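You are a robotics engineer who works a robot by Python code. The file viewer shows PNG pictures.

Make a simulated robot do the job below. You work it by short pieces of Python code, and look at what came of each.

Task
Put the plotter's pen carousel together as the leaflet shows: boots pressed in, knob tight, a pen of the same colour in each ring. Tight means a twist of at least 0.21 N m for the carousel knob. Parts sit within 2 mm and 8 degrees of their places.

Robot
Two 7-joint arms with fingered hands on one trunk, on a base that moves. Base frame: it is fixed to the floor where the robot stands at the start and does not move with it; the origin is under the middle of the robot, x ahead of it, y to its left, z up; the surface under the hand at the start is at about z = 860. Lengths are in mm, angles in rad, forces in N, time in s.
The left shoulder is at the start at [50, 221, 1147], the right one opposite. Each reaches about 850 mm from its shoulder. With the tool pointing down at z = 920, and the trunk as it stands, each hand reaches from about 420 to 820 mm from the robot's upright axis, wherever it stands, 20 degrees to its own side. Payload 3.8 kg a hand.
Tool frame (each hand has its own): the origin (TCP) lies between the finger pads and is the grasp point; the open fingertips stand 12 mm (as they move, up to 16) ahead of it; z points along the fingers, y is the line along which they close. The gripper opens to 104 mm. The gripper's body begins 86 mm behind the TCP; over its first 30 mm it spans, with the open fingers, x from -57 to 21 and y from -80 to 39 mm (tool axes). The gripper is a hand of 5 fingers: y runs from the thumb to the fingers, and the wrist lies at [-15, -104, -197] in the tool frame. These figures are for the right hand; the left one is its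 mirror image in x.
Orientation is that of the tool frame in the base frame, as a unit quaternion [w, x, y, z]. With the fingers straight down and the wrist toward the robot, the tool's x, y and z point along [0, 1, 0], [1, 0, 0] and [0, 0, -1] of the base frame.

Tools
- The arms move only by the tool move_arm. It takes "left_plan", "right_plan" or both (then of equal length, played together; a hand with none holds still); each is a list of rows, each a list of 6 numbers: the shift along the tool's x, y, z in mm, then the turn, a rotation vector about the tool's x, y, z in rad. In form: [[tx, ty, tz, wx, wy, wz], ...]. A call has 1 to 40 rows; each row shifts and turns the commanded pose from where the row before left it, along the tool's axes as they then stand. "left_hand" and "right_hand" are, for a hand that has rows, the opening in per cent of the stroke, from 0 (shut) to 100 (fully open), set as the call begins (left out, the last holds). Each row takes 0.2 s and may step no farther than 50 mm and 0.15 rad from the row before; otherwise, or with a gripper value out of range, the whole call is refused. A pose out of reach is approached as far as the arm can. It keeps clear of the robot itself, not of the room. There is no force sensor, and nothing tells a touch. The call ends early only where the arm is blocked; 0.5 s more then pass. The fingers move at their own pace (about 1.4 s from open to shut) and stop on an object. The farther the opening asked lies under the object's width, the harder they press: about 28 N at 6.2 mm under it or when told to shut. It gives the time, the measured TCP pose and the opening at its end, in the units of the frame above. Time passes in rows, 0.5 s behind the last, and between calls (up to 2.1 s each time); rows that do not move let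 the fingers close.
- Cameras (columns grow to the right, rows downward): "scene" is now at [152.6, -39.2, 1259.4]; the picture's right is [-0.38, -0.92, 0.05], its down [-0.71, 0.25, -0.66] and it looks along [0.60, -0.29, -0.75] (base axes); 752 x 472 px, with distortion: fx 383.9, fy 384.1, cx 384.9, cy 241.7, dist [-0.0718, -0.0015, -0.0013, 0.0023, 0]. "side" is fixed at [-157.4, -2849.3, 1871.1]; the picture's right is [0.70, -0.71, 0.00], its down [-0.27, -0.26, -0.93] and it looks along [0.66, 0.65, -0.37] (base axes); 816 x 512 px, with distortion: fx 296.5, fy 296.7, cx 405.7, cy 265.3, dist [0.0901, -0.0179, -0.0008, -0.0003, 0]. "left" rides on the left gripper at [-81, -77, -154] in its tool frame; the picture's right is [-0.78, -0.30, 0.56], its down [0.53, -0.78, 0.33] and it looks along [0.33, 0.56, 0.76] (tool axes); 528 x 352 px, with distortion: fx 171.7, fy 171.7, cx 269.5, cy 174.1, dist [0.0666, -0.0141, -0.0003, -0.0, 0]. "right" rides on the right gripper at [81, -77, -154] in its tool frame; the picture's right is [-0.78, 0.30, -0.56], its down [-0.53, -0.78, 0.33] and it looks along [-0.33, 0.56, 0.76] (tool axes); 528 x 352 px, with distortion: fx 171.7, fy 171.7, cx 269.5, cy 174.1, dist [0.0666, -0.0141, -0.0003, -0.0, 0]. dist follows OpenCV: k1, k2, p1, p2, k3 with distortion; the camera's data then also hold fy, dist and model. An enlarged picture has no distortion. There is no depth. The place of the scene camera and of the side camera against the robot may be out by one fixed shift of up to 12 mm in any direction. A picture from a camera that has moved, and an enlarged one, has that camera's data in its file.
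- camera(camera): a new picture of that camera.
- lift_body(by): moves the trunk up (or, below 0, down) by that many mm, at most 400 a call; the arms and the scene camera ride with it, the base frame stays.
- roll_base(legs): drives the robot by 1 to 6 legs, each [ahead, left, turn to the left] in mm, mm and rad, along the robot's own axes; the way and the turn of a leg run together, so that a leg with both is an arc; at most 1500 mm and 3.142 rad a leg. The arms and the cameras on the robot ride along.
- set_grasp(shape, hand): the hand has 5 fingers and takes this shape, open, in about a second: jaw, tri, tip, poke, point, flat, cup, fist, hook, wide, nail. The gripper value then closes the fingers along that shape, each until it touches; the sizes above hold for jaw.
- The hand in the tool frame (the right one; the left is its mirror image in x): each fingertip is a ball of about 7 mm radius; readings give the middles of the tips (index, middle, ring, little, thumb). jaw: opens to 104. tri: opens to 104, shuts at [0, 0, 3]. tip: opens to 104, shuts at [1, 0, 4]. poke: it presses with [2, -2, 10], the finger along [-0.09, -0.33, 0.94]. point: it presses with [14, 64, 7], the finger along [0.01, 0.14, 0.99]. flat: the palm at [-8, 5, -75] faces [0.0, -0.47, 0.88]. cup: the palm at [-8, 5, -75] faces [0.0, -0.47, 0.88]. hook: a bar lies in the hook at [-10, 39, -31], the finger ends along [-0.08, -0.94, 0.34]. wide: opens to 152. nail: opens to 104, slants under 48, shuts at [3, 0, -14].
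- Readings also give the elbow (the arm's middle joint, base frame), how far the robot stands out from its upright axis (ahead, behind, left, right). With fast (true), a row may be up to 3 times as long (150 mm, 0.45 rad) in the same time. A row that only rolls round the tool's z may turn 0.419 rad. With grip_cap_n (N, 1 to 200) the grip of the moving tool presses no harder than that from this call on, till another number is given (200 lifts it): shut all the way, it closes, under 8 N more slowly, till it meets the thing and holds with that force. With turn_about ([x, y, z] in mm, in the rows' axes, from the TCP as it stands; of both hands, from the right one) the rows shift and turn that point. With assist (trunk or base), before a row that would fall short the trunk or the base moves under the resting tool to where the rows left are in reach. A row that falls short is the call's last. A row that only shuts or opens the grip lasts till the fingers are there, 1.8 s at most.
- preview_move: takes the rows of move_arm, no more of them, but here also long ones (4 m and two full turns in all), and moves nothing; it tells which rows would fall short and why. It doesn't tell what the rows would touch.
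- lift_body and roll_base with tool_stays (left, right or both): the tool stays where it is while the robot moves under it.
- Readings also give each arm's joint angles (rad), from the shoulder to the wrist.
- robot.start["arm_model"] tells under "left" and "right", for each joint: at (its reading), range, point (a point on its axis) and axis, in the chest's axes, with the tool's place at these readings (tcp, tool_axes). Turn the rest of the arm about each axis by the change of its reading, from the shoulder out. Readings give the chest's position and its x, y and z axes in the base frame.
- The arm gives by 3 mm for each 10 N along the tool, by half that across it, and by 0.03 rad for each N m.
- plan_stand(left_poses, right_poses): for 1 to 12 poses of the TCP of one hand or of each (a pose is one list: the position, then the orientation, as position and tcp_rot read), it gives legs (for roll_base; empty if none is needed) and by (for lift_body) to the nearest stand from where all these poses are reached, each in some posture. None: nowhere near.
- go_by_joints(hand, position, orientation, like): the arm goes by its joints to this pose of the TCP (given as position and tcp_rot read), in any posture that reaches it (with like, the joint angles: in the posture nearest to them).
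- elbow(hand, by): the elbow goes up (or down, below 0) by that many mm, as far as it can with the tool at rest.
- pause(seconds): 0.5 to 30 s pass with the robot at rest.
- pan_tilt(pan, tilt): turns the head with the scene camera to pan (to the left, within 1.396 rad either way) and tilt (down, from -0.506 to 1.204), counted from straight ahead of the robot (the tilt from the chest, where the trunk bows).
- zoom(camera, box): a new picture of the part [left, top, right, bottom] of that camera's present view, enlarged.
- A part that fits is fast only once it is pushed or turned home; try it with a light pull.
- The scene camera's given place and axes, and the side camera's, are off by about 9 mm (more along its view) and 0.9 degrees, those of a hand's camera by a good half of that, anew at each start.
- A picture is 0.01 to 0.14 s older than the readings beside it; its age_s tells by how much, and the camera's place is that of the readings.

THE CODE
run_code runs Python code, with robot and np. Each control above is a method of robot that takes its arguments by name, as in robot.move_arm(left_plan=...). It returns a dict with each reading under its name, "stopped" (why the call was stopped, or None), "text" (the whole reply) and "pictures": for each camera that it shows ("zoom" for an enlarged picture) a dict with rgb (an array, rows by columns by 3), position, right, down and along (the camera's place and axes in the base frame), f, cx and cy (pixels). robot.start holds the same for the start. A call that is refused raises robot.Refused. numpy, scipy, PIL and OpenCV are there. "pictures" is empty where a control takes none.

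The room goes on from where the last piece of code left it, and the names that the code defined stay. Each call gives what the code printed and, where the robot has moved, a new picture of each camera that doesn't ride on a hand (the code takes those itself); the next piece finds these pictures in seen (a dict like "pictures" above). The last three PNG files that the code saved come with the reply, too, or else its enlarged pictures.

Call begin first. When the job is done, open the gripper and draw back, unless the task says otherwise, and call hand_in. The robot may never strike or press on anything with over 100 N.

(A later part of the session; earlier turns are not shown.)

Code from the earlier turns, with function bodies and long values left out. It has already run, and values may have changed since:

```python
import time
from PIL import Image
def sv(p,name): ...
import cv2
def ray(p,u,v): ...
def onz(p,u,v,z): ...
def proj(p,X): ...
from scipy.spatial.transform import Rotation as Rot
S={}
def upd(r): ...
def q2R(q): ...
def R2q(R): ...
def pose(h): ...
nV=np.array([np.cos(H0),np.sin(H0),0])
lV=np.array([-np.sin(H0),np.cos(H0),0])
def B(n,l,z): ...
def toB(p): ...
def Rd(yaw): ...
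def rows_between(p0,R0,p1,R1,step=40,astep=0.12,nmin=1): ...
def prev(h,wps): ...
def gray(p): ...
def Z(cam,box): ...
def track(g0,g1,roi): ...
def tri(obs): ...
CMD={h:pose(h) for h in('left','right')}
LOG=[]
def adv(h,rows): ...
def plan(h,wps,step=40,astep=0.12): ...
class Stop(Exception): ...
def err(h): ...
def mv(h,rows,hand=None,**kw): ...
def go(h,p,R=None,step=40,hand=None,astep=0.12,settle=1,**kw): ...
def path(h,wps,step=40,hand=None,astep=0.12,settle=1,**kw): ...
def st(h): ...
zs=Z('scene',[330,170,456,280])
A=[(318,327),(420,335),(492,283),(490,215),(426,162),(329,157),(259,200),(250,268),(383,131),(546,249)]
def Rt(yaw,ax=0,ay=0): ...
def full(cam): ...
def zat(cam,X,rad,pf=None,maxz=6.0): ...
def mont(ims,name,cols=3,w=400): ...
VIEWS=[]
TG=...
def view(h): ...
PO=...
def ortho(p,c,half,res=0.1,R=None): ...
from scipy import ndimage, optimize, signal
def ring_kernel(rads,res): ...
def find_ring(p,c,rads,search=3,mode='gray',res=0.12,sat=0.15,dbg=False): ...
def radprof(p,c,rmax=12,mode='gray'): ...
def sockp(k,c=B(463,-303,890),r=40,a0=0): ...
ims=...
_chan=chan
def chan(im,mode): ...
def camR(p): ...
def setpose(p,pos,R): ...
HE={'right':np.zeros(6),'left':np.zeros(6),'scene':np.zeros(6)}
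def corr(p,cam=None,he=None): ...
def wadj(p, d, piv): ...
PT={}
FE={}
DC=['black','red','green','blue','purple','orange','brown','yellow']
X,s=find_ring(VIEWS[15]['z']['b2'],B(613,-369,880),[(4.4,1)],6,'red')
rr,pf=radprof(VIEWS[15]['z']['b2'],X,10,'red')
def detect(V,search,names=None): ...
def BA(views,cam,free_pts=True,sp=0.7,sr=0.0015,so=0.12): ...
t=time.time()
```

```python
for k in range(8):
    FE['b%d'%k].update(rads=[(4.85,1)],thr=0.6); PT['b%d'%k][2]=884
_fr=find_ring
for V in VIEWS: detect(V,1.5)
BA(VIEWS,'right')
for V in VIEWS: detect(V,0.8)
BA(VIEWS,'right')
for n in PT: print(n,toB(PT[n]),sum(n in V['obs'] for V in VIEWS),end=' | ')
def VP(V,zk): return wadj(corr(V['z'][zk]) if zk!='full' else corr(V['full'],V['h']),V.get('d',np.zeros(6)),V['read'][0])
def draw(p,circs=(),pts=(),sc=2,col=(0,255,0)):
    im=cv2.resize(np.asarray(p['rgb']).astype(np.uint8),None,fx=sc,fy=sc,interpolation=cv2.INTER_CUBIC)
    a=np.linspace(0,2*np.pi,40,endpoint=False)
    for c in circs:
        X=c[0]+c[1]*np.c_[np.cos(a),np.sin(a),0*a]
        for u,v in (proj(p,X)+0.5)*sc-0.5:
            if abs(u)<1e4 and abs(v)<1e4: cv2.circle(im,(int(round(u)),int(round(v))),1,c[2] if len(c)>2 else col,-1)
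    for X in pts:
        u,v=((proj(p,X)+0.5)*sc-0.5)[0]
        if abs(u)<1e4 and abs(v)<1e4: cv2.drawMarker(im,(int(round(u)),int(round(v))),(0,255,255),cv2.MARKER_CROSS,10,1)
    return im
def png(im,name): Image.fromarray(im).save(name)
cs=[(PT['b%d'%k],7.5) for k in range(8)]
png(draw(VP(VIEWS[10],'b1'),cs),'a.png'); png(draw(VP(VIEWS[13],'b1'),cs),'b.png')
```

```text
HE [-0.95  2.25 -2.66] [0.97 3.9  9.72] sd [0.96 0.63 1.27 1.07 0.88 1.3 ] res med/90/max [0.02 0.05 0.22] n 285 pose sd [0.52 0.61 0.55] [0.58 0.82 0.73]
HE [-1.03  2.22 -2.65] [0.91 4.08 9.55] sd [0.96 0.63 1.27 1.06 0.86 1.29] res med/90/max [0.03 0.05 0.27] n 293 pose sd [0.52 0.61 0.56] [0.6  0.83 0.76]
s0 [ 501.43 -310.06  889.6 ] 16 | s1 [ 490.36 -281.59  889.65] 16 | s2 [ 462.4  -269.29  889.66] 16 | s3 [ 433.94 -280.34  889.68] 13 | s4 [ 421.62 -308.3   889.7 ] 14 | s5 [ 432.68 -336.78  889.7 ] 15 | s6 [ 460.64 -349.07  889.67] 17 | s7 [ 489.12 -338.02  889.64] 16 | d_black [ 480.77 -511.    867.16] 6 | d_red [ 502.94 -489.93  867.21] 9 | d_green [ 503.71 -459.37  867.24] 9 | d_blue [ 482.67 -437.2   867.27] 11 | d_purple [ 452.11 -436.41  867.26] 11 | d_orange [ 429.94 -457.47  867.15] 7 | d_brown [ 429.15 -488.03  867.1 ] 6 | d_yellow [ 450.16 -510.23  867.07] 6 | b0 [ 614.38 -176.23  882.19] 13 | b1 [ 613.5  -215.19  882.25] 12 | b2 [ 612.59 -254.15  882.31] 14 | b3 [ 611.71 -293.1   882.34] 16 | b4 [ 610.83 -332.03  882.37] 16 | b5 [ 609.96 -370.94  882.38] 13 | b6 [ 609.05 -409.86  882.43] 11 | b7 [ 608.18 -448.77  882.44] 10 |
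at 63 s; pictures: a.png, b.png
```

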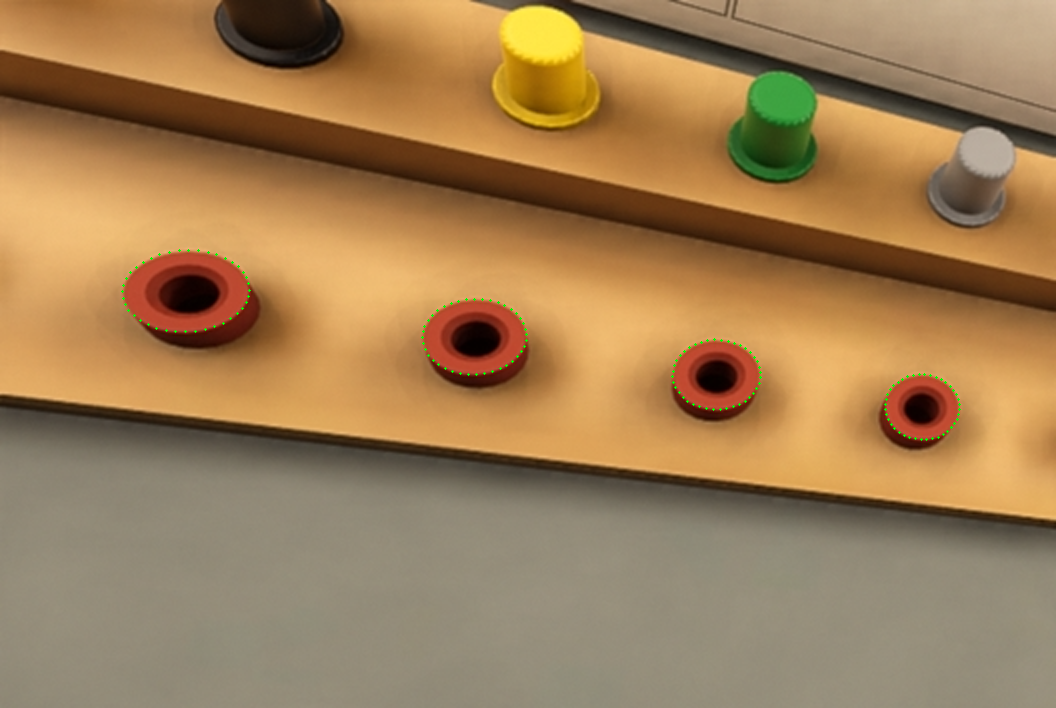

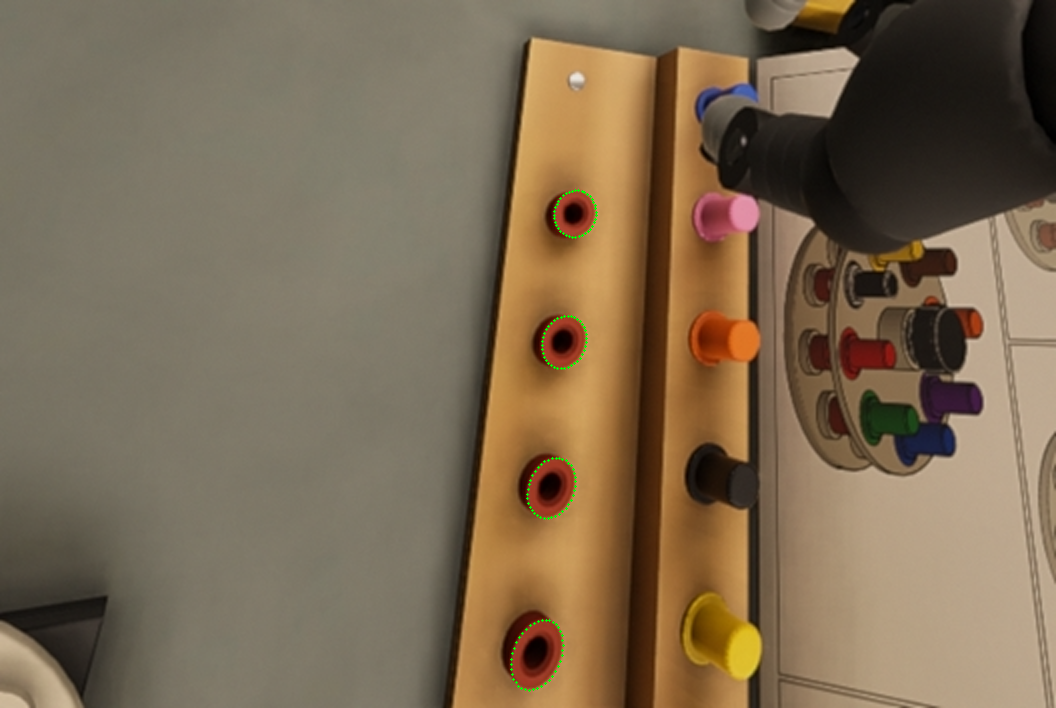

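```python
def pnp(V,sp=1.0,sr=0.002,so=0.08,names=None):
    names=[n for n in (names or V['obs']) if n in V['obs']]
    p=corr(V['full'],V['h']); pos,R=p['position'],camR(p); piv=V['read'][0]
    if not names: V['d']=np.zeros(6); return None
    P=np.array([PT[n] for n in names]); ob=np.array([V['obs'][n] for n in names])
    def res(d,raw=False):
        dR=Rot.from_rotvec(d[3:]*.01).as_matrix(); v=(P-(piv+dR@(pos-piv)+d[:3]))@(dR@R); e=v-ob*np.sum(v*ob,1,keepdims=True)
        if raw: return np.linalg.norm(e,axis=1)
        e=e/so; e=e/np.sqrt(1+(np.linalg.norm(e,axis=1,keepdims=True)/2.5)**2)**0.9
        return np.r_[e.ravel(),d[:3]/sp,d[3:]*.01/sr]
    x=np.zeros(6); so_=so
    for so in (3,0.6,so_): x=optimize.least_squares(res,x,method='lm').x
    V['d']=x*[1,1,1,.01,.01,.01]; V['e']=res(x,True); return V['e']
def snap(cam,tg,keep=False):
    pf=full(cam); V={'h':cam,'full':pf,'z':{}}
    if cam=='scene': V['read']=(pf['position'].copy(),None)
    else: V['read']=pose(cam); V['cmd']=CMD[cam]
    pc=corr(pf,cam)
    for k in tg:
        X,rad=TG[k] if isinstance(tg,(list,tuple)) else tg[k]
        z=zat(cam,X,rad,pc)
        if z is not None: V['z'][k]=z
    return V
CAR=np.mean([PT['s%d'%k] for k in range(8)],0); print(toB(CAR))
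TG['car']=(CAR,58); TG['disc']=(np.mean([PT['d_'+c] for c in DC],0),58)
go('right',B(420,-520,1060),Rd(0.7))
VS=snap('scene',['car','disc','b0','b1','b2','p0','p1','p2','p3'])
# rough start from the sockets clicked before
VS['d']=np.zeros(6)
o=np.mean([onz(VS['z']['car'],*proj(VS['z']['car'],onz(zs,*a,889.7))[0],889.7) for a in A[:8]],0); VS['d'][:3]=CAR-o; print(toB(CAR-o))
for s_ in (6,3,1):
    print(len(detect(VS,s_)),end=' '); e=pnp(VS,15,0.03); print(np.percentile(e,[50,90,100]),VS['d'][:3],VS['d'][3:]*1000)
pc=VP(VS,'full'); p0=VS['full']
HE['scene']=np.r_[camR(p0).T@(pc['position']-p0['position']),Rot.from_matrix(camR(p0).T@camR(pc)).as_rotvec()]; VS['d']=np.zeros(6); print(HE['scene']*[1,1,1,1000,1000,1000])
png(draw(VP(VS,'p0'),[(PT['b%d'%k],7.5) for k in range(8)],sc=1),'a.png'); png(draw(VP(VS,'p3'),[(PT['b%d'%k],7.5) for k in range(8)],sc=1),'b.png')
png(draw(VP(VIEWS[16],'p3')),'c.png')
```

```text
[ 461.52 -309.18  889.66]
[-12.67  -7.39  -0.04]
8 [0.02 0.06 0.07] [-8.27  0.07  3.59] [  1.55   5.36 -18.41]
8 [0.02 0.06 0.08] [-8.27  0.08  3.59] [  1.57   5.35 -18.45]
8 [0.02 0.06 0.08] [-8.27  0.05  3.6 ] [  1.59   5.34 -18.42]
[ 4.69  3.02 -7.09 -6.24 13.11 12.63]
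at 65 s; pictures: scene, side, a.png, b.png, c.png
```

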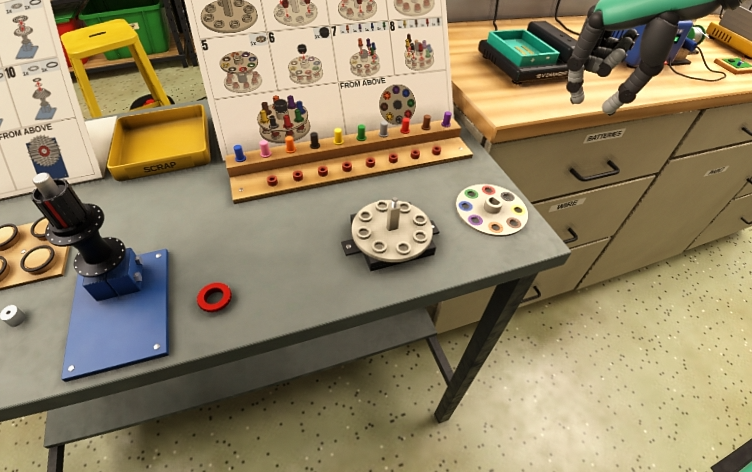

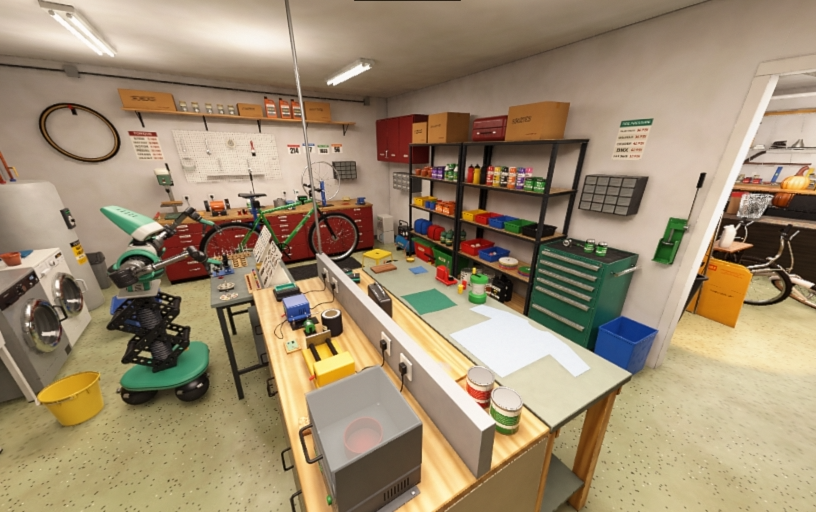

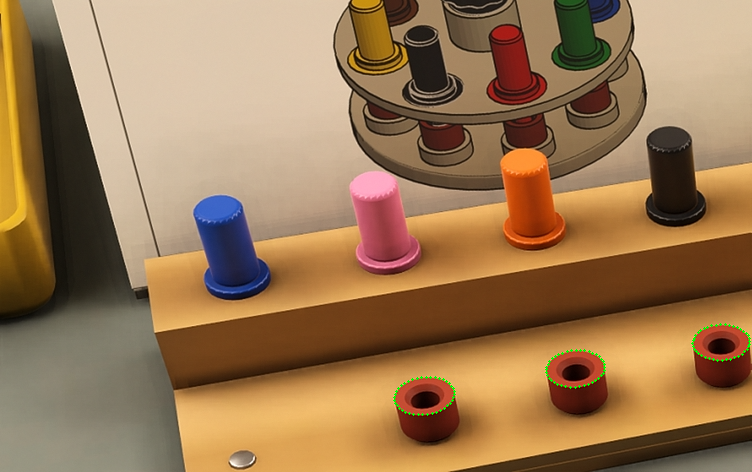

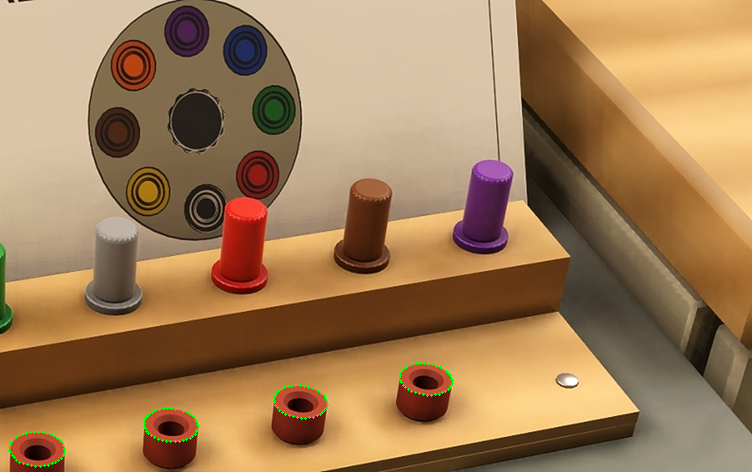

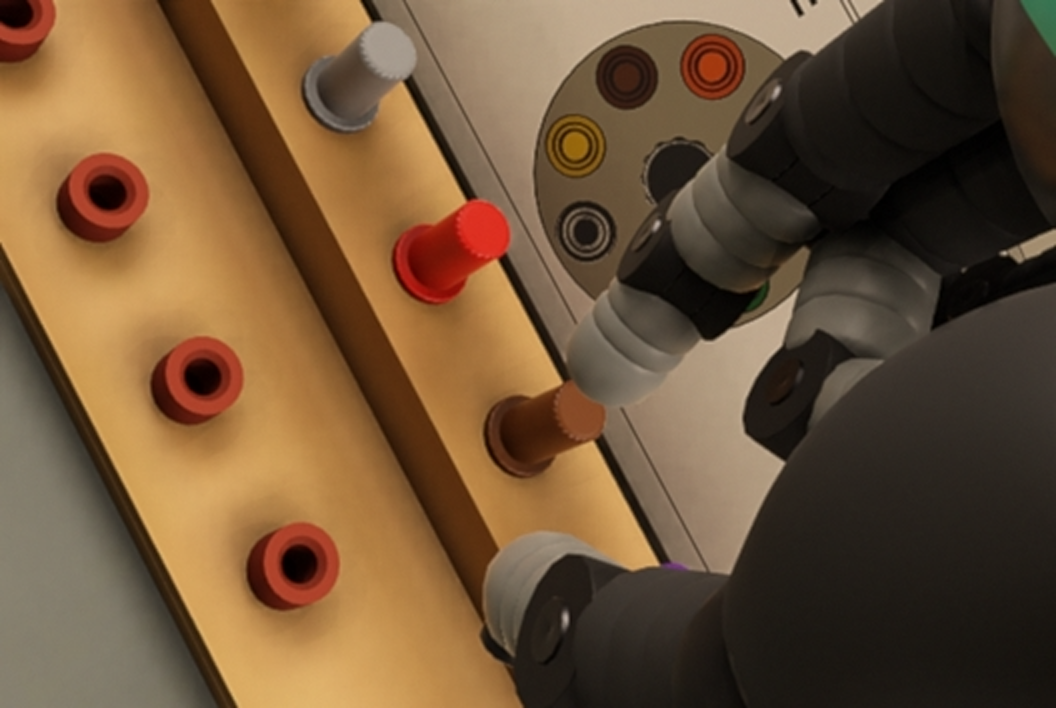

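```python
print(VS['obs'].keys())
for s_ in (5,2,1):
    print(len(detect(VS,s_)),end=' '); e=pnp(VS,15,0.03); print(np.percentile(e,[50,90,100]),VS['d'][:3],VS['d'][3:]*1000)
print(VS['obs'].keys())
png(draw(VP(VS,'car'),[(PT['s%d'%k],9.5) for k in range(8)],sc=1),'a.png')
png(draw(VP(VS,'disc'),[(PT['d_'+k],10.5) for k in DC],sc=1),'b.png')
```

```text
dict_keys(['b0', 'b1', 'b2', 'b3', 'b4', 'b5', 'b6', 'b7'])
8 [0.02 0.06 0.08] [ 0.03 -0.    0.04] [ 0.02  0.08 -0.01]
8 [0.02 0.06 0.08] [ 0.03 -0.    0.04] [ 0.02  0.08 -0.01]
8 [0.02 0.06 0.08] [ 0.03 -0.    0.04] [ 0.02  0.08 -0.01]
dict_keys(['b0', 'b1', 'b2', 'b3', 'b4', 'b5', 'b6', 'b7'])
at 65 s; pictures: a.png, b.png
```

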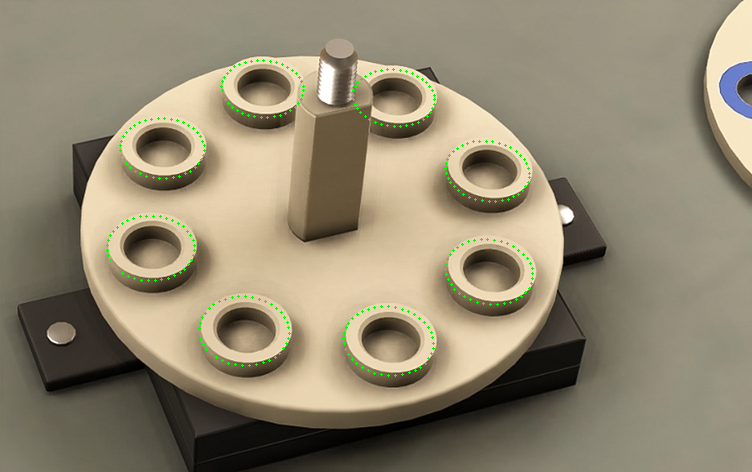

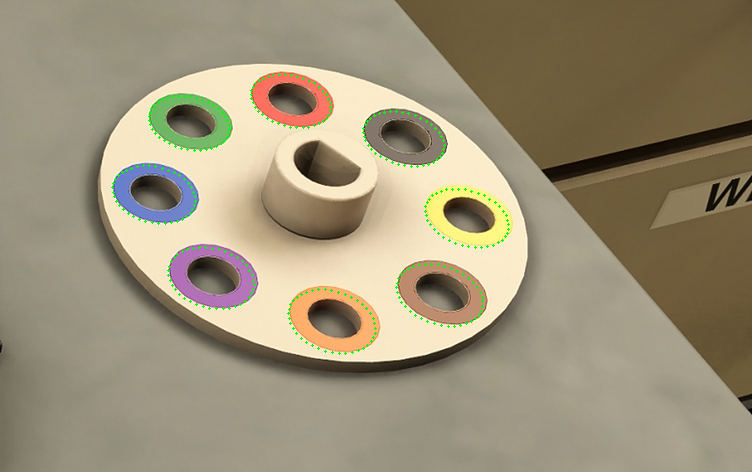

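```python
def detect(V,search,names=None):
    ob={}; V['sc']={}
    for nm in names or FE:
        f=FE[nm]; best=None
        if f.get('off'): continue
        for zk in f['zk']:
            if zk not in V['z']: continue
            p=VP(V,zk)
            X,s=find_ring(p,PT[nm],f['rads'],search,f['mode'],res=0.12 if V['h']!='scene' else 0.16)
            if X is not None: V['sc'][nm]=round(s,2)
            if X is not None and s>f['thr']*(0.8 if V['h']!='right' else 1) and np.linalg.norm(X-PT[nm])<search*1.2 and (best is None or s>best[1]):
                v=camR(p).T@(X-p['position']); best=(v/np.linalg.norm(v),s)
        if best: ob[nm]=best[0]
    V['obs']=ob; return ob
for s_ in (3,2,1):
    print(len(detect(VS,s_)),end=' '); e=pnp(VS,15,0.03); print(np.percentile(e,[50,90,100]),VS['d'][:3],VS['d'][3:]*1000)
print(VS['sc'])
pc=VP(VS,'full'); p0=VS['full']
HE['scene']=np.r_[camR(p0).T@(pc['position']-p0['position']),Rot.from_matrix(camR(p0).T@camR(pc)).as_rotvec()]; VS['d']=np.zeros(6); print(HE['scene']*[1,1,1,1000,1000,1000])
h=lambda u,v:((u+.5)/2-.5,(v+.5)/2-.5)
a=VP(VS,'p3');b=VP(VIEWS[16],'p3');a0=VP(VS,'p0');b0=VP(VIEWS[13],'b1')
for nm,o in dict(greytop=[(a,116,228),(b,*h(388,50))],redtop=[(a,246,208),(b,*h(483,229))],browntop=[(a,371,189),(b,*h(579,412))],
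   screw=[(a0,242,458),(b0,*h(576,80))],rackfront=[(a0,154,332),(b0,*h(678,47))],rackfoot=[(a0,175,389),(b0,*h(658,57))],pinktop=[(a0,374,184),(b0,*h(743,213))],orangetop=[(a0,525,161),(b0,*h(742,340))],blacktop=[(a0,669,139),(b0,*h(742,486))],
   lf_yellow=[(a,148,191),(b,*h(575,146))],lf_orange=[(a,133,65),(b,*h(713,66))],lf_black=[(a,205,208),(b,*h(585,231))]).items():
    X,e=tri(o); print(nm,toB(X),e)
```

```text
14 [0.05 0.07 0.08] [-0.34  1.75 -2.42] [-2.74 -3.42 -2.25]
14 [0.04 0.07 0.08] [-0.3   1.78 -2.42] [-2.76 -3.35 -2.29]
14 [0.04 0.07 0.08] [-0.31  1.77 -2.42] [-2.75 -3.37 -2.27]
{'s0': 0.56, 's1': 0.61, 's2': 0.63, 's3': 0.66, 's4': 0.66, 's5': 0.65, 's6': 0.6, 's7': 0.57, 'd_black': 0.28, 'd_red': 0.39, 'd_green': 0.41, 'd_blue': 0.47, 'd_purple': 0.38, 'd_orange': 0.44, 'd_brown': 0.31, 'd_yellow': 0.51, 'b0': 0.9, 'b1': 0.89, 'b2': 0.9, 'b3': 0.9, 'b4': 0.89, 'b5': 0.9, 'b6': 0.91, 'b7': 0.92}
[ 3.25  5.54 -6.12 -2.03 15.04 14.25]
greytop [ 658.75 -372.01  913.93] [0.22, 0.22]
redtop [ 657.52 -410.95  914.26] [0.14, 0.14]
browntop [ 656.53 -449.86  914.2 ] [0.23, 0.23]
screw [ 614.6  -128.83  873.55] [0.22, 0.22]
rackfront [ 648.02 -115.74  891.58] [0.03, 0.03]
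rackfoot [ 649.31 -115.7   872.06] [0.46, 0.46]
pinktop [ 661.84 -177.47  914.65] [0.12, 0.12]
orangetop [ 660.74 -216.18  914.71] [0.35, 0.35]
blacktop [ 660.39 -255.04  914.27] [0.06, 0.06]
lf_yellow [ 706.94 -402.02  892.55] [0.12, 0.12]
lf_orange [ 725.21 -402.39  923.49] [0.05, 0.05]
lf_black [ 702.73 -419.52  886.28] [0.12, 0.12]
at 65 s; pictures: none, as the robot has not moved
```

```python
# nominal camera-in-tool from the pictures taken so far
def nominal(vs):
    ts=[];rs=[]
    for V in vs:
        p,R=V['read']; ts.append(R.T@(V['full']['position']-p)); rs.append(R.T@camR(V['full']))
    return np.mean(ts,0),Rot.from_matrix(np.array(rs)).mean().as_matrix(),np.std(ts,0)
NOM={'right':nominal(VIEWS)}; print(NOM['right'])
VL=snap('left',['car']); NOM['left']=nominal([VL]); print(NOM['left'])
def campred(h,p,R):
    t,Rc,_=NOM[h]; return corr(setpose(VL['full'],p+R@t,R@Rc),h)
for nm,(u,v,z) in dict(ring=(214,296,866),hubtop=(42,180,1000),hubtop2=(42,180,1020),plate_fr=(166,355,868),plate_br=(167,251,868),plate_fl=(63,378,868),edge=(400,300,861)).items(): print(nm,toB(onz(VP(VS,'full'),u,v,z)))
pl=corr(VL['full'],'left'); sv(pl,'a.png')
def Rl(yaw,pitch,roll):  # pitch: fingers raised forward; roll about the flange axis
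    return Rt(yaw,-pitch)@Rot.from_rotvec(roll*np.array([0,.7071,.7071])).as_matrix()
for cp,yaw,pit,roll in [((360,-120,960),-0.45,0.75,0),((360,-120,950),-0.45,0.9,-0.4),((400,-90,960),-0.8,0.9,-0.4),((340,-150,940),-0.3,0.9,-0.5)]:
    R=Rl(yaw,pit,roll); p=B(*cp)-R@NOM['left'][0]; pc=campred('left',p,R)
    print(cp,'tcp',toB(p),'wrist',toB(p+R@[15,-104,-197]),'car px',proj(pc,CAR)[0],'b0,b7',proj(pc,PT['b0'])[0],proj(pc,PT['b7'])[0])
    r=robot.preview_move(left_plan=plan('left',[(B(450,0,1170),Rl(yaw,pit/2,0)),(p+[0,0,150],R),(p,R)],4000,3)); print(r['text'][:400])
```

```text
(array([  80.99,  -76.99, -154.52]), array([[-0.78, -0.53, -0.33],
       [ 0.3 , -0.78,  0.56],
       [-0.56,  0.33,  0.76]]), array([0.73, 0.81, 0.98]))
(array([ -81.81,  -75.67, -153.28]), array([[-0.77,  0.54,  0.34],
       [-0.3 , -0.78,  0.56],
       [ 0.56,  0.33,  0.76]]), array([0., 0., 0.]))
ring [441.65 -72.86 866.  ]
hubtop [ 545.41   63.03 1000.  ]
hubtop2 [ 514.48   46.05 1020.  ]
plate_fr [380.1  -16.36 868.  ]
plate_br [530.68 -20.86 868.  ]
plate_fl [386.43  91.47 868.  ]
edge [ 366.99 -283.2   861.  ]
(360, -120, 960) tcp [ 539.52 -115.87  899.43] wrist [356.61 -10.85 972.68] car px [508.55  70.53] b0,b7 [296.74 177.34] [427.91  69.39]
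every row is in reach
left fingertips at the last pose, as now bent (base frame): [[527.0, -271.0, 937.0], [539.0, -259.0, 937.0], [548.0, -244.0, 941.0], [546.0, -223.0, 953.0], [464.0, -211.0, 858.0]]
(360, -120, 950) tcp [ 536.78 -145.45  886.65] wrist [357.9  -15.26 916.68] car px [487.54 171.35] b0,b7 [277.75 189.35] [425.38 147.18]
every row is in reach
left fingertips at the last pose, as now bent (base frame): [[523.0, -283.0, 930.0], [534.0, -272.0, 924.0], [544.0, -258.0, 920.0], [543.0, -234.0, 923.0], [449.0, -257.0, 843.0]]
(400, -90, 960) tcp [ 557.34 -174.52  896.65] wrist [433.95   9.11 926.68] car px [436.31 179.57] b0,b7 [250.81 209.31] [363.44 160.77]
every row is in reach
left fingertips at the last pose, as now bent (base frame): [[528.0, -327.0, 940.0], [543.0, -321.0, 933.0], [556.0, -311.0, 930.0], [564.0, -288.0, 933.0], [468.0, -277.0, 853.0]]
(340, -150, 940) tcp [ 516.63 -157.03  871.71] wrist [322.32 -50.14 897.56] car px [468.97 179.63] b0,b7 [274.48 177.78] [439.54 152.79]
every row is in reach
left fingertips at the last pose, as now bent (base frame): [[505.0, -281.0, 914.0], [514.0, -269.0, 906.0], [522.0, -254.0, 901.0], [517.0, -230.0, 902.0], [423.0, -272.0, 830.0]]
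at 65 s; pictures: scene, side, a.png
```

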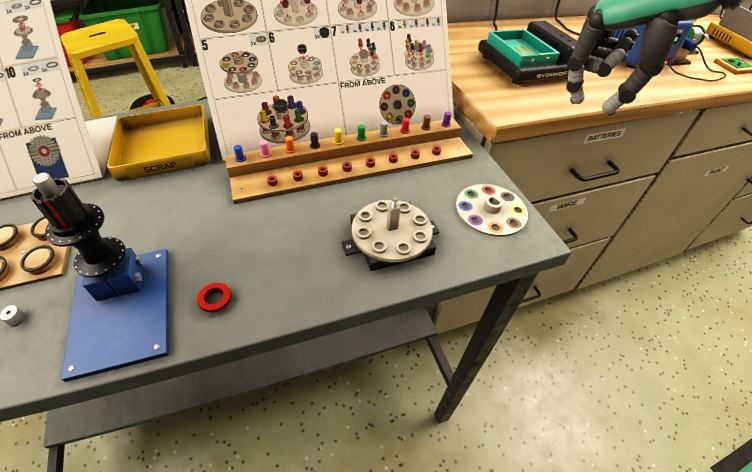

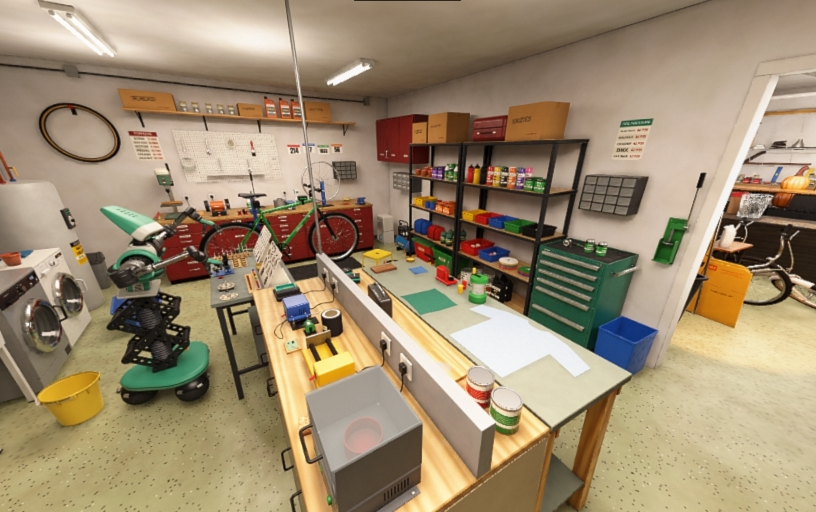

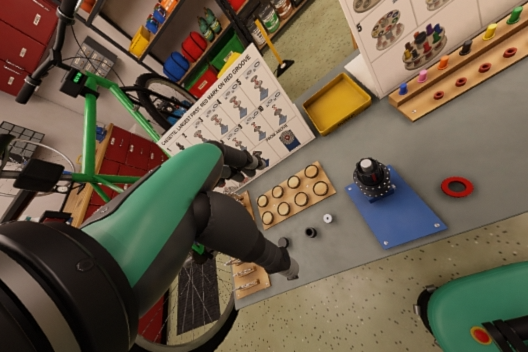

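```python
import itertools
box=np.array(list(itertools.product([-28,58],[-52,41],[-129,-12])),float)
box=np.vstack([box,[[15,-104,-197]]])
out=[]
for cn,cl,cz,yaw,pit,roll in itertools.product((290,320,350),(-150,-120,-90),(935,955),(-0.2,-0.4,-0.6),(0.8,1.0,1.2),(0,0.3,0.6,0.9)):
    R=Rl(yaw,pit,roll); p=B(cn,cl,cz)-R@NOM['left'][0]; pc=campred('left',p,R)
    uv=proj(pc,[CAR+B(-40,-40,0),CAR+B(0,0,90),CAR+B(40,40,0),CAR+B(0,0,-20)])
    if uv[:,0].max()>515 or uv[:,1].max()>340 or uv[:,1].min()<12 or uv[:,0].min()<330: continue
    X=toB(p+box@R.T)
    if X[:,2].min()<905: continue
    dh=np.hypot(X[:,0]-505,X[:,1]-45).min(); dc=np.hypot(X[:,0]-461,X[:,1]+309).min(); db=np.hypot(X[:,0]-614,X[:,1]+176).min()
    if dh<85 or dc<170 or db<150: continue
    out.append((round(np.degrees(np.arctan2(cl+309,461-cn))),cn,cl,cz,yaw,pit,roll,round(dh),round(dc),round(db),toB(p).round(0),X[-1].round(0),proj(pc,CAR)[0].round(0)))
out.sort(key=lambda o:(-o[0],o[3]))
print(len(out))
for o in out[:14]: print(o)
```

```text
0
at 65 s; pictures: none, as the robot has not moved
```

```python
out=[]
for cn,cl,cz,yaw,pit,roll in itertools.product((240,270,300,330),(-200,-170,-140,-110),(940,970),(0.1,-0.1,-0.3,-0.5),(0.7,0.9,1.1,1.3),(-0.6,-0.3,0,0.3)):
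    R=Rl(yaw,pit,roll); p=B(cn,cl,cz)-R@NOM['left'][0]
    X=toB(p+box@R.T)
    if X[:,2].min()<895: continue
    dh=np.hypot(X[:,0]-505,X[:,1]-45).min(); dc=np.hypot(X[:,0]-461,X[:,1]+309).min(); db=np.hypot(X[:,0]-614,X[:,1]+176).min()
    if dh<80 or dc<150 or db<130: continue
    pc=campred('left',p,R)
    uv=proj(pc,[CAR+B(-40,-40,0),CAR+B(0,0,80),CAR+B(40,40,0),CAR+B(0,0,-20)])
    if uv[:,0].max()>520 or uv[:,1].max()>340 or uv[:,1].min()<12 or uv[:,0].min()<320: continue
    out.append((round(np.degrees(np.arctan2(cl+309,461-cn))),cn,cl,cz,yaw,pit,roll,round(dh),round(dc),round(db),toB(p).round(0),X[-1].round(0),proj(pc,CAR)[0].round(0),X[:,2].min().round()))
out.sort(key=lambda o:(-o[0],o[3]))
print(len(out))
for o in out[:20]: print(o)
```

```text
19
(46, 270, -110, 940, -0.5, 1.1, 0, 109, 161, 158, array([ 459., -120.,  938.]), array([271.,  -0., 935.]), array([429., 159.]), np.float64(897.0))
(46, 270, -110, 970, -0.5, 0.7, 0.3, 93, 162, 153, array([ 455., -103.,  928.]), array([ 271.,   -9., 1013.]), array([384.,  84.]), np.float64(897.0))
(46, 270, -110, 970, -0.5, 0.9, 0, 109, 158, 154, array([ 456., -118.,  934.]), array([271.,  -0., 975.]), array([411., 143.]), np.float64(901.0))
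(46, 270, -110, 970, -0.5, 0.9, 0.3, 91, 162, 158, array([ 459., -106.,  960.]), array([ 264.,   -5., 1003.]), array([426., 108.]), np.float64(920.0))
(46, 270, -110, 970, -0.5, 1.3, -0.3, 111, 157, 148, array([ 456., -141.,  983.]), array([285.,  -9., 929.]), array([432., 262.]), np.float64(922.0))
(42, 240, -110, 940, -0.5, 1.1, 0, 125, 165, 182, array([ 429., -120.,  938.]), array([241.,  -0., 935.]), array([407., 166.]), np.float64(897.0))
(42, 240, -110, 940, -0.5, 1.1, 0.3, 111, 170, 195, array([ 428., -105.,  963.]), array([230.,  -3., 961.]), array([429., 132.]), np.float64(916.0))
(42, 240, -110, 940, -0.5, 1.3, 0, 124, 173, 193, array([ 427., -119.,  972.]), array([243.,  -1., 924.]), array([443., 205.]), np.float64(924.0))
(42, 240, -110, 970, -0.3, 1.3, -0.6, 121, 171, 182, array([ 428., -130.,  970.]), array([245., -21., 905.]), array([409., 281.]), np.float64(899.0))
(42, 240, -110, 970, -0.5, 0.7, 0.3, 114, 165, 177, array([ 425., -103.,  928.]), array([ 241.,   -9., 1013.]), array([366.,  96.]), np.float64(897.0))
(42, 240, -110, 970, -0.5, 0.9, 0, 126, 162, 178, array([ 426., -118.,  934.]), array([241.,  -0., 975.]), array([390., 149.]), np.float64(901.0))
(42, 240, -110, 970, -0.5, 0.9, 0.3, 112, 165, 182, array([ 429., -106.,  960.]), array([ 234.,   -5., 1003.]), array([405., 120.]), np.float64(920.0))
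(42, 240, -110, 970, -0.5, 1.1, 0, 125, 165, 182, array([ 429., -120.,  968.]), array([241.,  -0., 965.]), array([422., 185.]), np.float64(927.0))
(42, 240, -110, 970, -0.5, 1.1, 0.3, 111, 170, 195, array([ 428., -105.,  993.]), array([230.,  -3., 991.]), array([454., 147.]), np.float64(946.0))
(42, 240, -110, 970, -0.5, 1.3, -0.3, 137, 162, 173, array([ 426., -141.,  983.]), array([255.,  -9., 929.]), array([407., 257.]), np.float64(922.0))
(37, 240, -140, 970, -0.3, 0.7, 0.3, 117, 172, 187, array([420., -97., 928.]), array([ 221.,  -41., 1013.]), array([394.,  73.]), np.float64(897.0))
(37, 240, -140, 970, -0.3, 0.9, 0, 116, 169, 186, array([ 424., -111.,  934.]), array([219., -32., 975.]), array([424., 137.]), np.float64(901.0))
(37, 240, -140, 970, -0.3, 0.9, 0.3, 118, 172, 188, array([425., -98., 960.]), array([ 214.,  -38., 1003.]), array([438.,  97.]), np.float64(920.0))
(26, 240, -200, 970, -0.1, 0.7, 0.3, 143, 151, 188, array([ 408., -122.,  928.]), array([ 202., -106., 1013.]), array([402.,  77.]), np.float64(897.0))
at 65 s; pictures: none, as the robot has not moved
```

```python
upd(robot.set_grasp(shape='fist',hand='left')); print(S['left_fingertips'],S['left_opening'])
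RL0=Rl(-0.5,0.9,0.3); PL0=B(459,-106,960)
VLs=[]
path('left',[(B(450,0,1170),Rl(-0.3,0.4,0)),(PL0+[0,0,170],RL0)],settle=2); st('left'); VLs.append(snap('left',list(TG)))
go('left',PL0+[0,0,80],RL0,settle=2); st('left'); VLs.append(snap('left',list(TG)))
sv(VLs[-1]['full'],'a.png')
```

```text
[[-4.7, -6.8, -54.1], [8.8, -7.8, -55.0], [24.6, -10.9, -57.8], [38.4, -9.2, -61.4], [-20.9, 21.7, -21.2]] 0.0
left t 68.9 cmdB [ 459. -106. 1130.] err [-5.7 54.6 23. ] [-40. 308. 124.] open 0.0 J [ 1.77  1.07 -1.23  2.51  0.74 -1.22  1.09] elb [ 212.  343. 1177.]
left t 69.3 cmdB [ 459. -106. 1040.] err [ -6.   54.4 110.3] [-40. 308. 124.] open 0.0 J [ 1.77  1.07 -1.24  2.51  0.73 -1.22  1.09] elb [ 214.  342. 1173.]
at 69 s; pictures: scene, side, a.png
```

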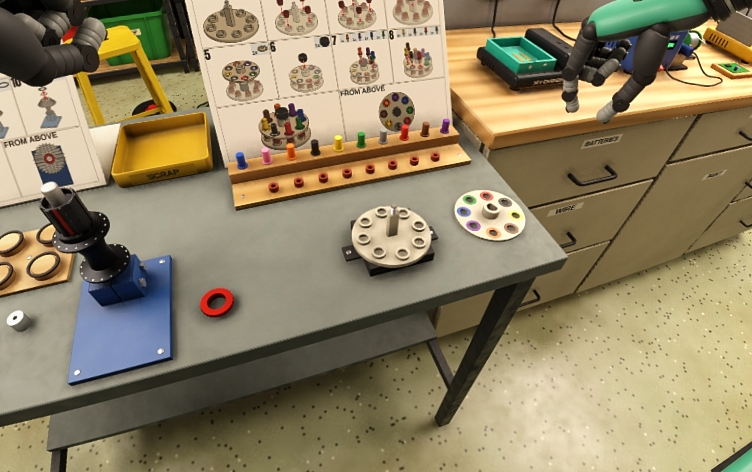

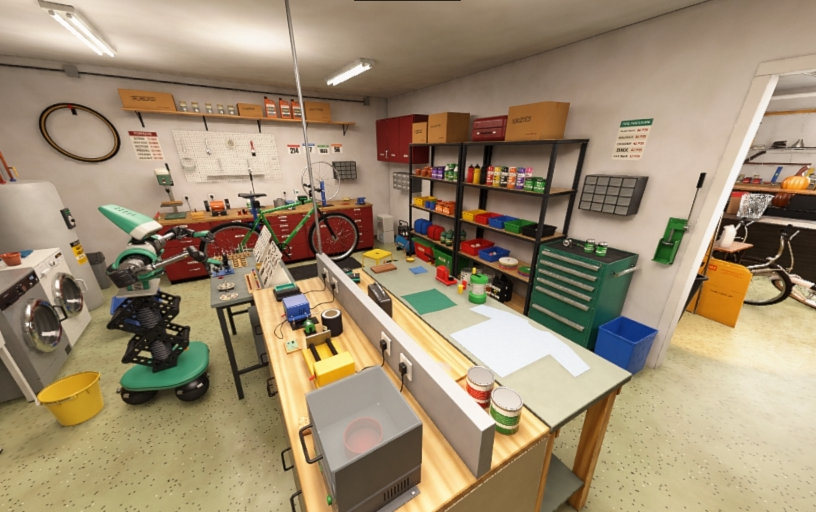

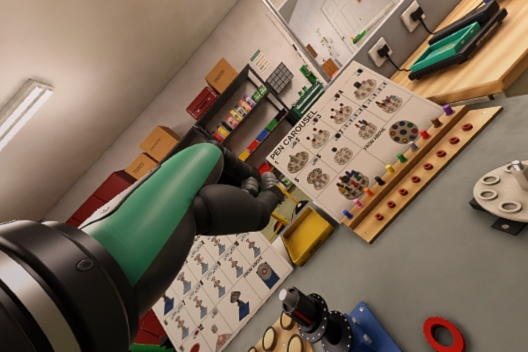

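```python
CMD['left']=pose('left')
STD=set(S.keys())|{'text','pictures'}
def mv(h,rows,hand=None,tol=6,**kw):
    r=None
    for i in range(0,len(rows),40):
        a={h+'_plan':[[float(x) for x in w] for w in rows[i:i+40]]}
        if hand is not None: a[h+'_hand']=float(hand)
        r=upd(robot.move_arm(**a,**kw)); adv(h,rows[i:i+40]); S['last']=r['text']
        LOG.append((h,CMD[h],pose(h))); e=err(h)
        extra=[ln for ln in r['text'].split('\n') if not ln.startswith(('time_s','left_','right_','trunk travel','robot x','stands out','chest ','head pan'))]
        if extra: print('NOTE',extra)
        if r['stopped'] or np.linalg.norm(e[0])>tol or np.linalg.norm(e[1])>0.04 or any('short' in x for x in extra):
            print('STOPPED',r['stopped'],'cmd',toB(CMD[h][0]),'err',e); raise Stop(str(r['stopped']))
    return r
print(STD)
mv('left',[[0]*6]); st('left')
for cp,yaw,pit,roll in [((270,-110,970),-0.5,0.9,0.3),((290,-110,970),-0.5,0.8,0.3),((300,-120,970),-0.5,0.8,0.15)]:
    R=Rl(yaw,pit,roll); p=B(*cp)-R@NOM['left'][0]
    r=robot.preview_move(left_plan=plan('left',[(B(470,-70,1060),None),(p+[0,0,50],R),(p,R)],4000,3)); print(toB(p),r['text'].split('\n')[0])
```

```text
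{'left_fingertips', "left joints allow a turn about the tool's z of", 'left_joint angles', 'right_elbow', 'left_opening', 'time_s', "right joints allow a turn about the tool's z of", 'chest position', 'text', 'stands out', 'left_elbow', 'left_tcp_rot', 'left_position', 'right_joint angles', 'pictures', 'robot x, y, heading', 'left_shape', 'right_shape', 'right_fingertips', 'stopped', 'right_opening', 'chest axes', 'head pan, tilt', 'right_tcp_rot', 'trunk travel left (down, up)', 'right_position', 'left hand out of reach, approached as far as the arm can'}
NOTE ["left joints allow a turn about the tool's z of: [4.014, 0.0]"]
left t 69.6 cmdB [ 453.   -51.6 1150.3] err [-0.3  0.2  0.1] [ 2. -0.  3.] open 0.0 J [ 1.77  1.07 -1.24  2.51  0.73 -1.22  1.09] elb [ 214.  342. 1173.]
[ 459.22 -105.84  960.45] every row is in reach
[ 477.66 -104.99  944.12] every row is in reach
[ 485.31 -119.72  930.33] every row is in reach
at 70 s; pictures: scene, side
```

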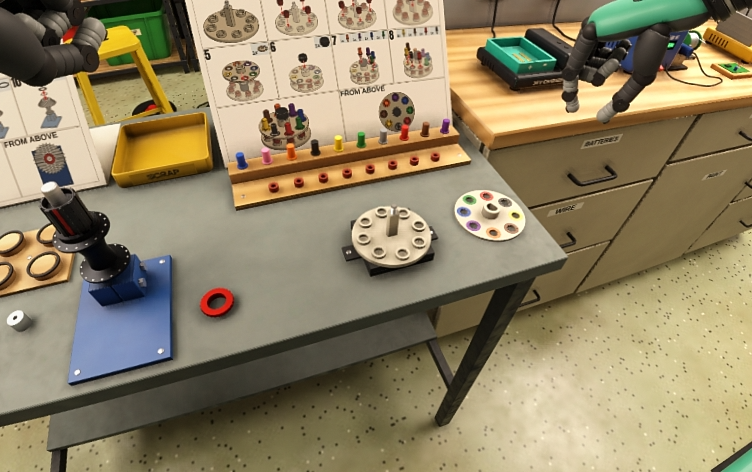

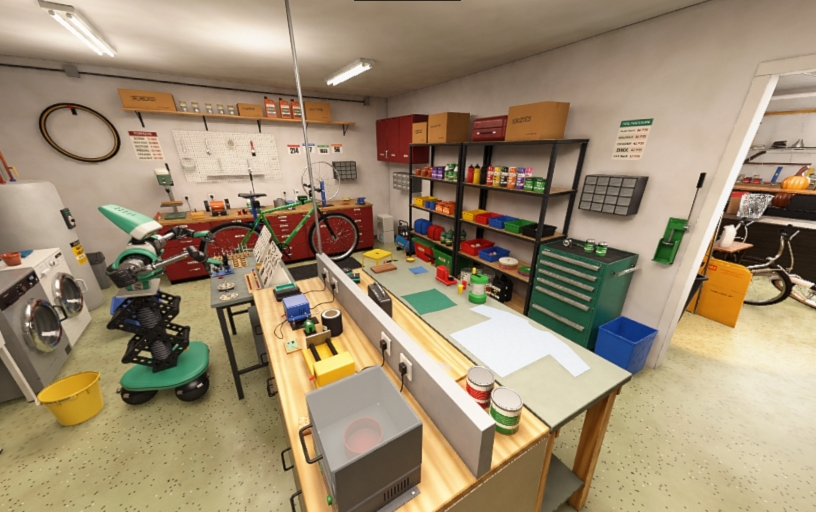

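```python
VLs=[]
def mv(h,rows,hand=None,tol=6,**kw):
    r=None
    for i in range(0,len(rows),40):
        a={h+'_plan':[[float(x) for x in w] for w in rows[i:i+40]]}
        if hand is not None: a[h+'_hand']=float(hand)
        r=upd(robot.move_arm(**a,**kw)); adv(h,rows[i:i+40]); S['last']=r['text']
        LOG.append((h,CMD[h],pose(h))); e=err(h)
        extra=[ln for ln in r['text'].split('\n') if not ln.startswith(('time_s','left_','right_','trunk travel','robot x','stands out','chest ','head pan','left joints allow','right joints allow'))]
        if extra: print('NOTE',extra)
        if r['stopped'] or np.linalg.norm(e[0])>tol or np.linalg.norm(e[1])>0.04 or any('out of reach' in x for x in extra):
            print('STOPPED',r['stopped'],'cmd',toB(CMD[h][0]),'err',e); raise Stop(str(r['stopped']))
    return r
go('left',B(490,-110,1070),None,settle=2); st('left'); VLs.append(snap('left',list(TG)))
go('left',B(475,-110,1010),RL0,settle=2); st('left'); VLs.append(snap('left',list(TG)))
sv(VLs[-1]['full'],'a.png')
```

```text
left t 71.5 cmdB [ 490. -110. 1070.] err [ 1.1 -0.3  0.6] [1. 2. 2.] open 0.0 J [ 1.6   0.82 -1.43  2.37  0.34 -1.23  1.22] elb [ 270.  293. 1135.]
left t 72.6 cmdB [ 475. -110. 1010.] err [1.4 0.2 0.1] [-1.  4.  0.] open 0.0 J [ 1.38  0.93 -1.62  2.44 -0.38 -1.06  1.32] elb [ 238.  314. 1079.]
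at 73 s; pictures: scene, side, a.png
```

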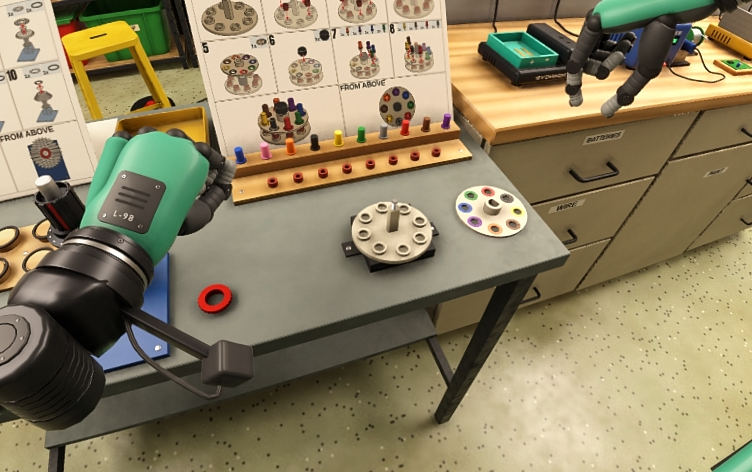

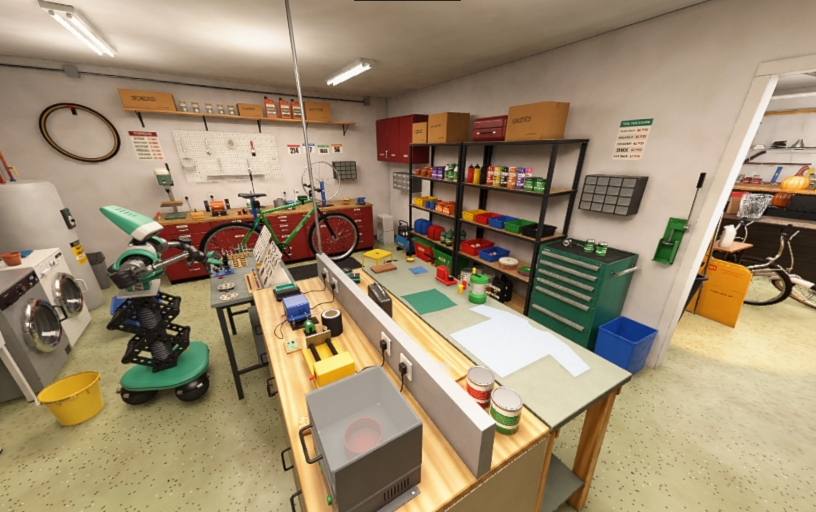

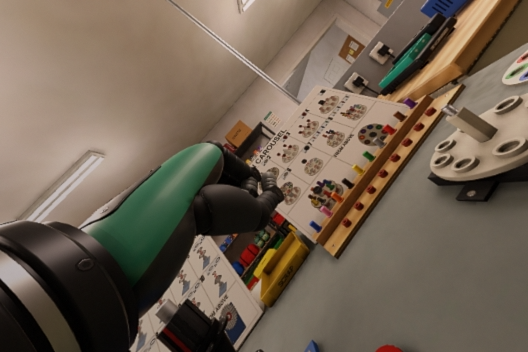

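```python
PL0=B(465,-110,955)
go('left',PL0,RL0,settle=2); st('left'); VLs.append(snap('left',list(TG)))
for V in VLs:
    for s_ in (8,):
        print(len(detect(V,s_)),V['sc'])
def upright(p,X,half=60,res=0.15,asp=1.4):
    # a virtual pinhole picture from the same place, centred on X, with the vertical upright
    o=p['position']; a=X-o; d=np.linalg.norm(a); a=a/d; r=np.cross(a,[0,0,1.]); r/=np.linalg.norm(r); dn=np.cross(a,r)
    H=int(2*half/res); W=int(H*asp); f=d/res
    u,v=np.meshgrid(np.arange(W)-(W-1)/2,np.arange(H)-(H-1)/2)
    Y=o+a*f+u.reshape(-1,1)*r+v.reshape(-1,1)*dn
    uv=proj(p,Y).astype(np.float32).reshape(H,W,2)
    im=cv2.remap(np.asarray(p['rgb']).astype(np.uint8),uv[...,0],uv[...,1],cv2.INTER_CUBIC)
    return dict(rgb=im,position=o,right=r,down=dn,along=a,f=f,cx=(W-1)/2,cy=(H-1)/2)
q=upright(VP(VLs[-1],'car'),CAR+[0,0,10],50,0.16)
png(draw(q,[(PT['s%d'%k],9.5) for k in range(8)],sc=1),'a.png')
```

```text
left t 73.7 cmdB [ 465. -110.  955.] err [1.8 0.5 1.7] [-2.  3. -0.] open 0.0 J [ 1.27  0.91 -1.71  2.38 -0.59 -1.07  1.41] elb [ 234.  313. 1056.]
11 {'s0': 0.77, 's1': 0.8, 's2': 0.82, 's7': 0.22, 'b0': 0.93, 'b1': 0.92, 'b2': 0.92, 'b3': 0.93, 'b4': 0.93, 'b5': 0.94, 'b6': 0.94, 'b7': 0.94}
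10 {'s0': 0.67, 's1': 0.62, 's2': 0.53, 's3': 0.5, 's6': 0.58, 's7': 0.1, 'b0': 0.89, 'b1': 0.88, 'b2': 0.9, 'b3': 0.9, 'b4': 0.91, 'b5': 0.9, 'b6': 0.87, 'b7': 0.86}
0 {'s0': 0.19, 's1': 0.19, 's2': 0.26, 's3': 0.13, 's4': 0.22, 's5': 0.25, 's6': 0.11, 's7': 0.09, 'd_black': 0.47, 'd_red': 0.18, 'd_green': 0.11, 'd_blue': 0.67, 'd_purple': 0.25, 'b0': 0.24, 'b1': 0.22, 'b2': 0.21, 'b3': 0.19, 'b4': 0.15, 'b5': 0.12, 'b6': 0.12, 'b7': 0.16}
at 74 s; pictures: scene, side, a.png
```

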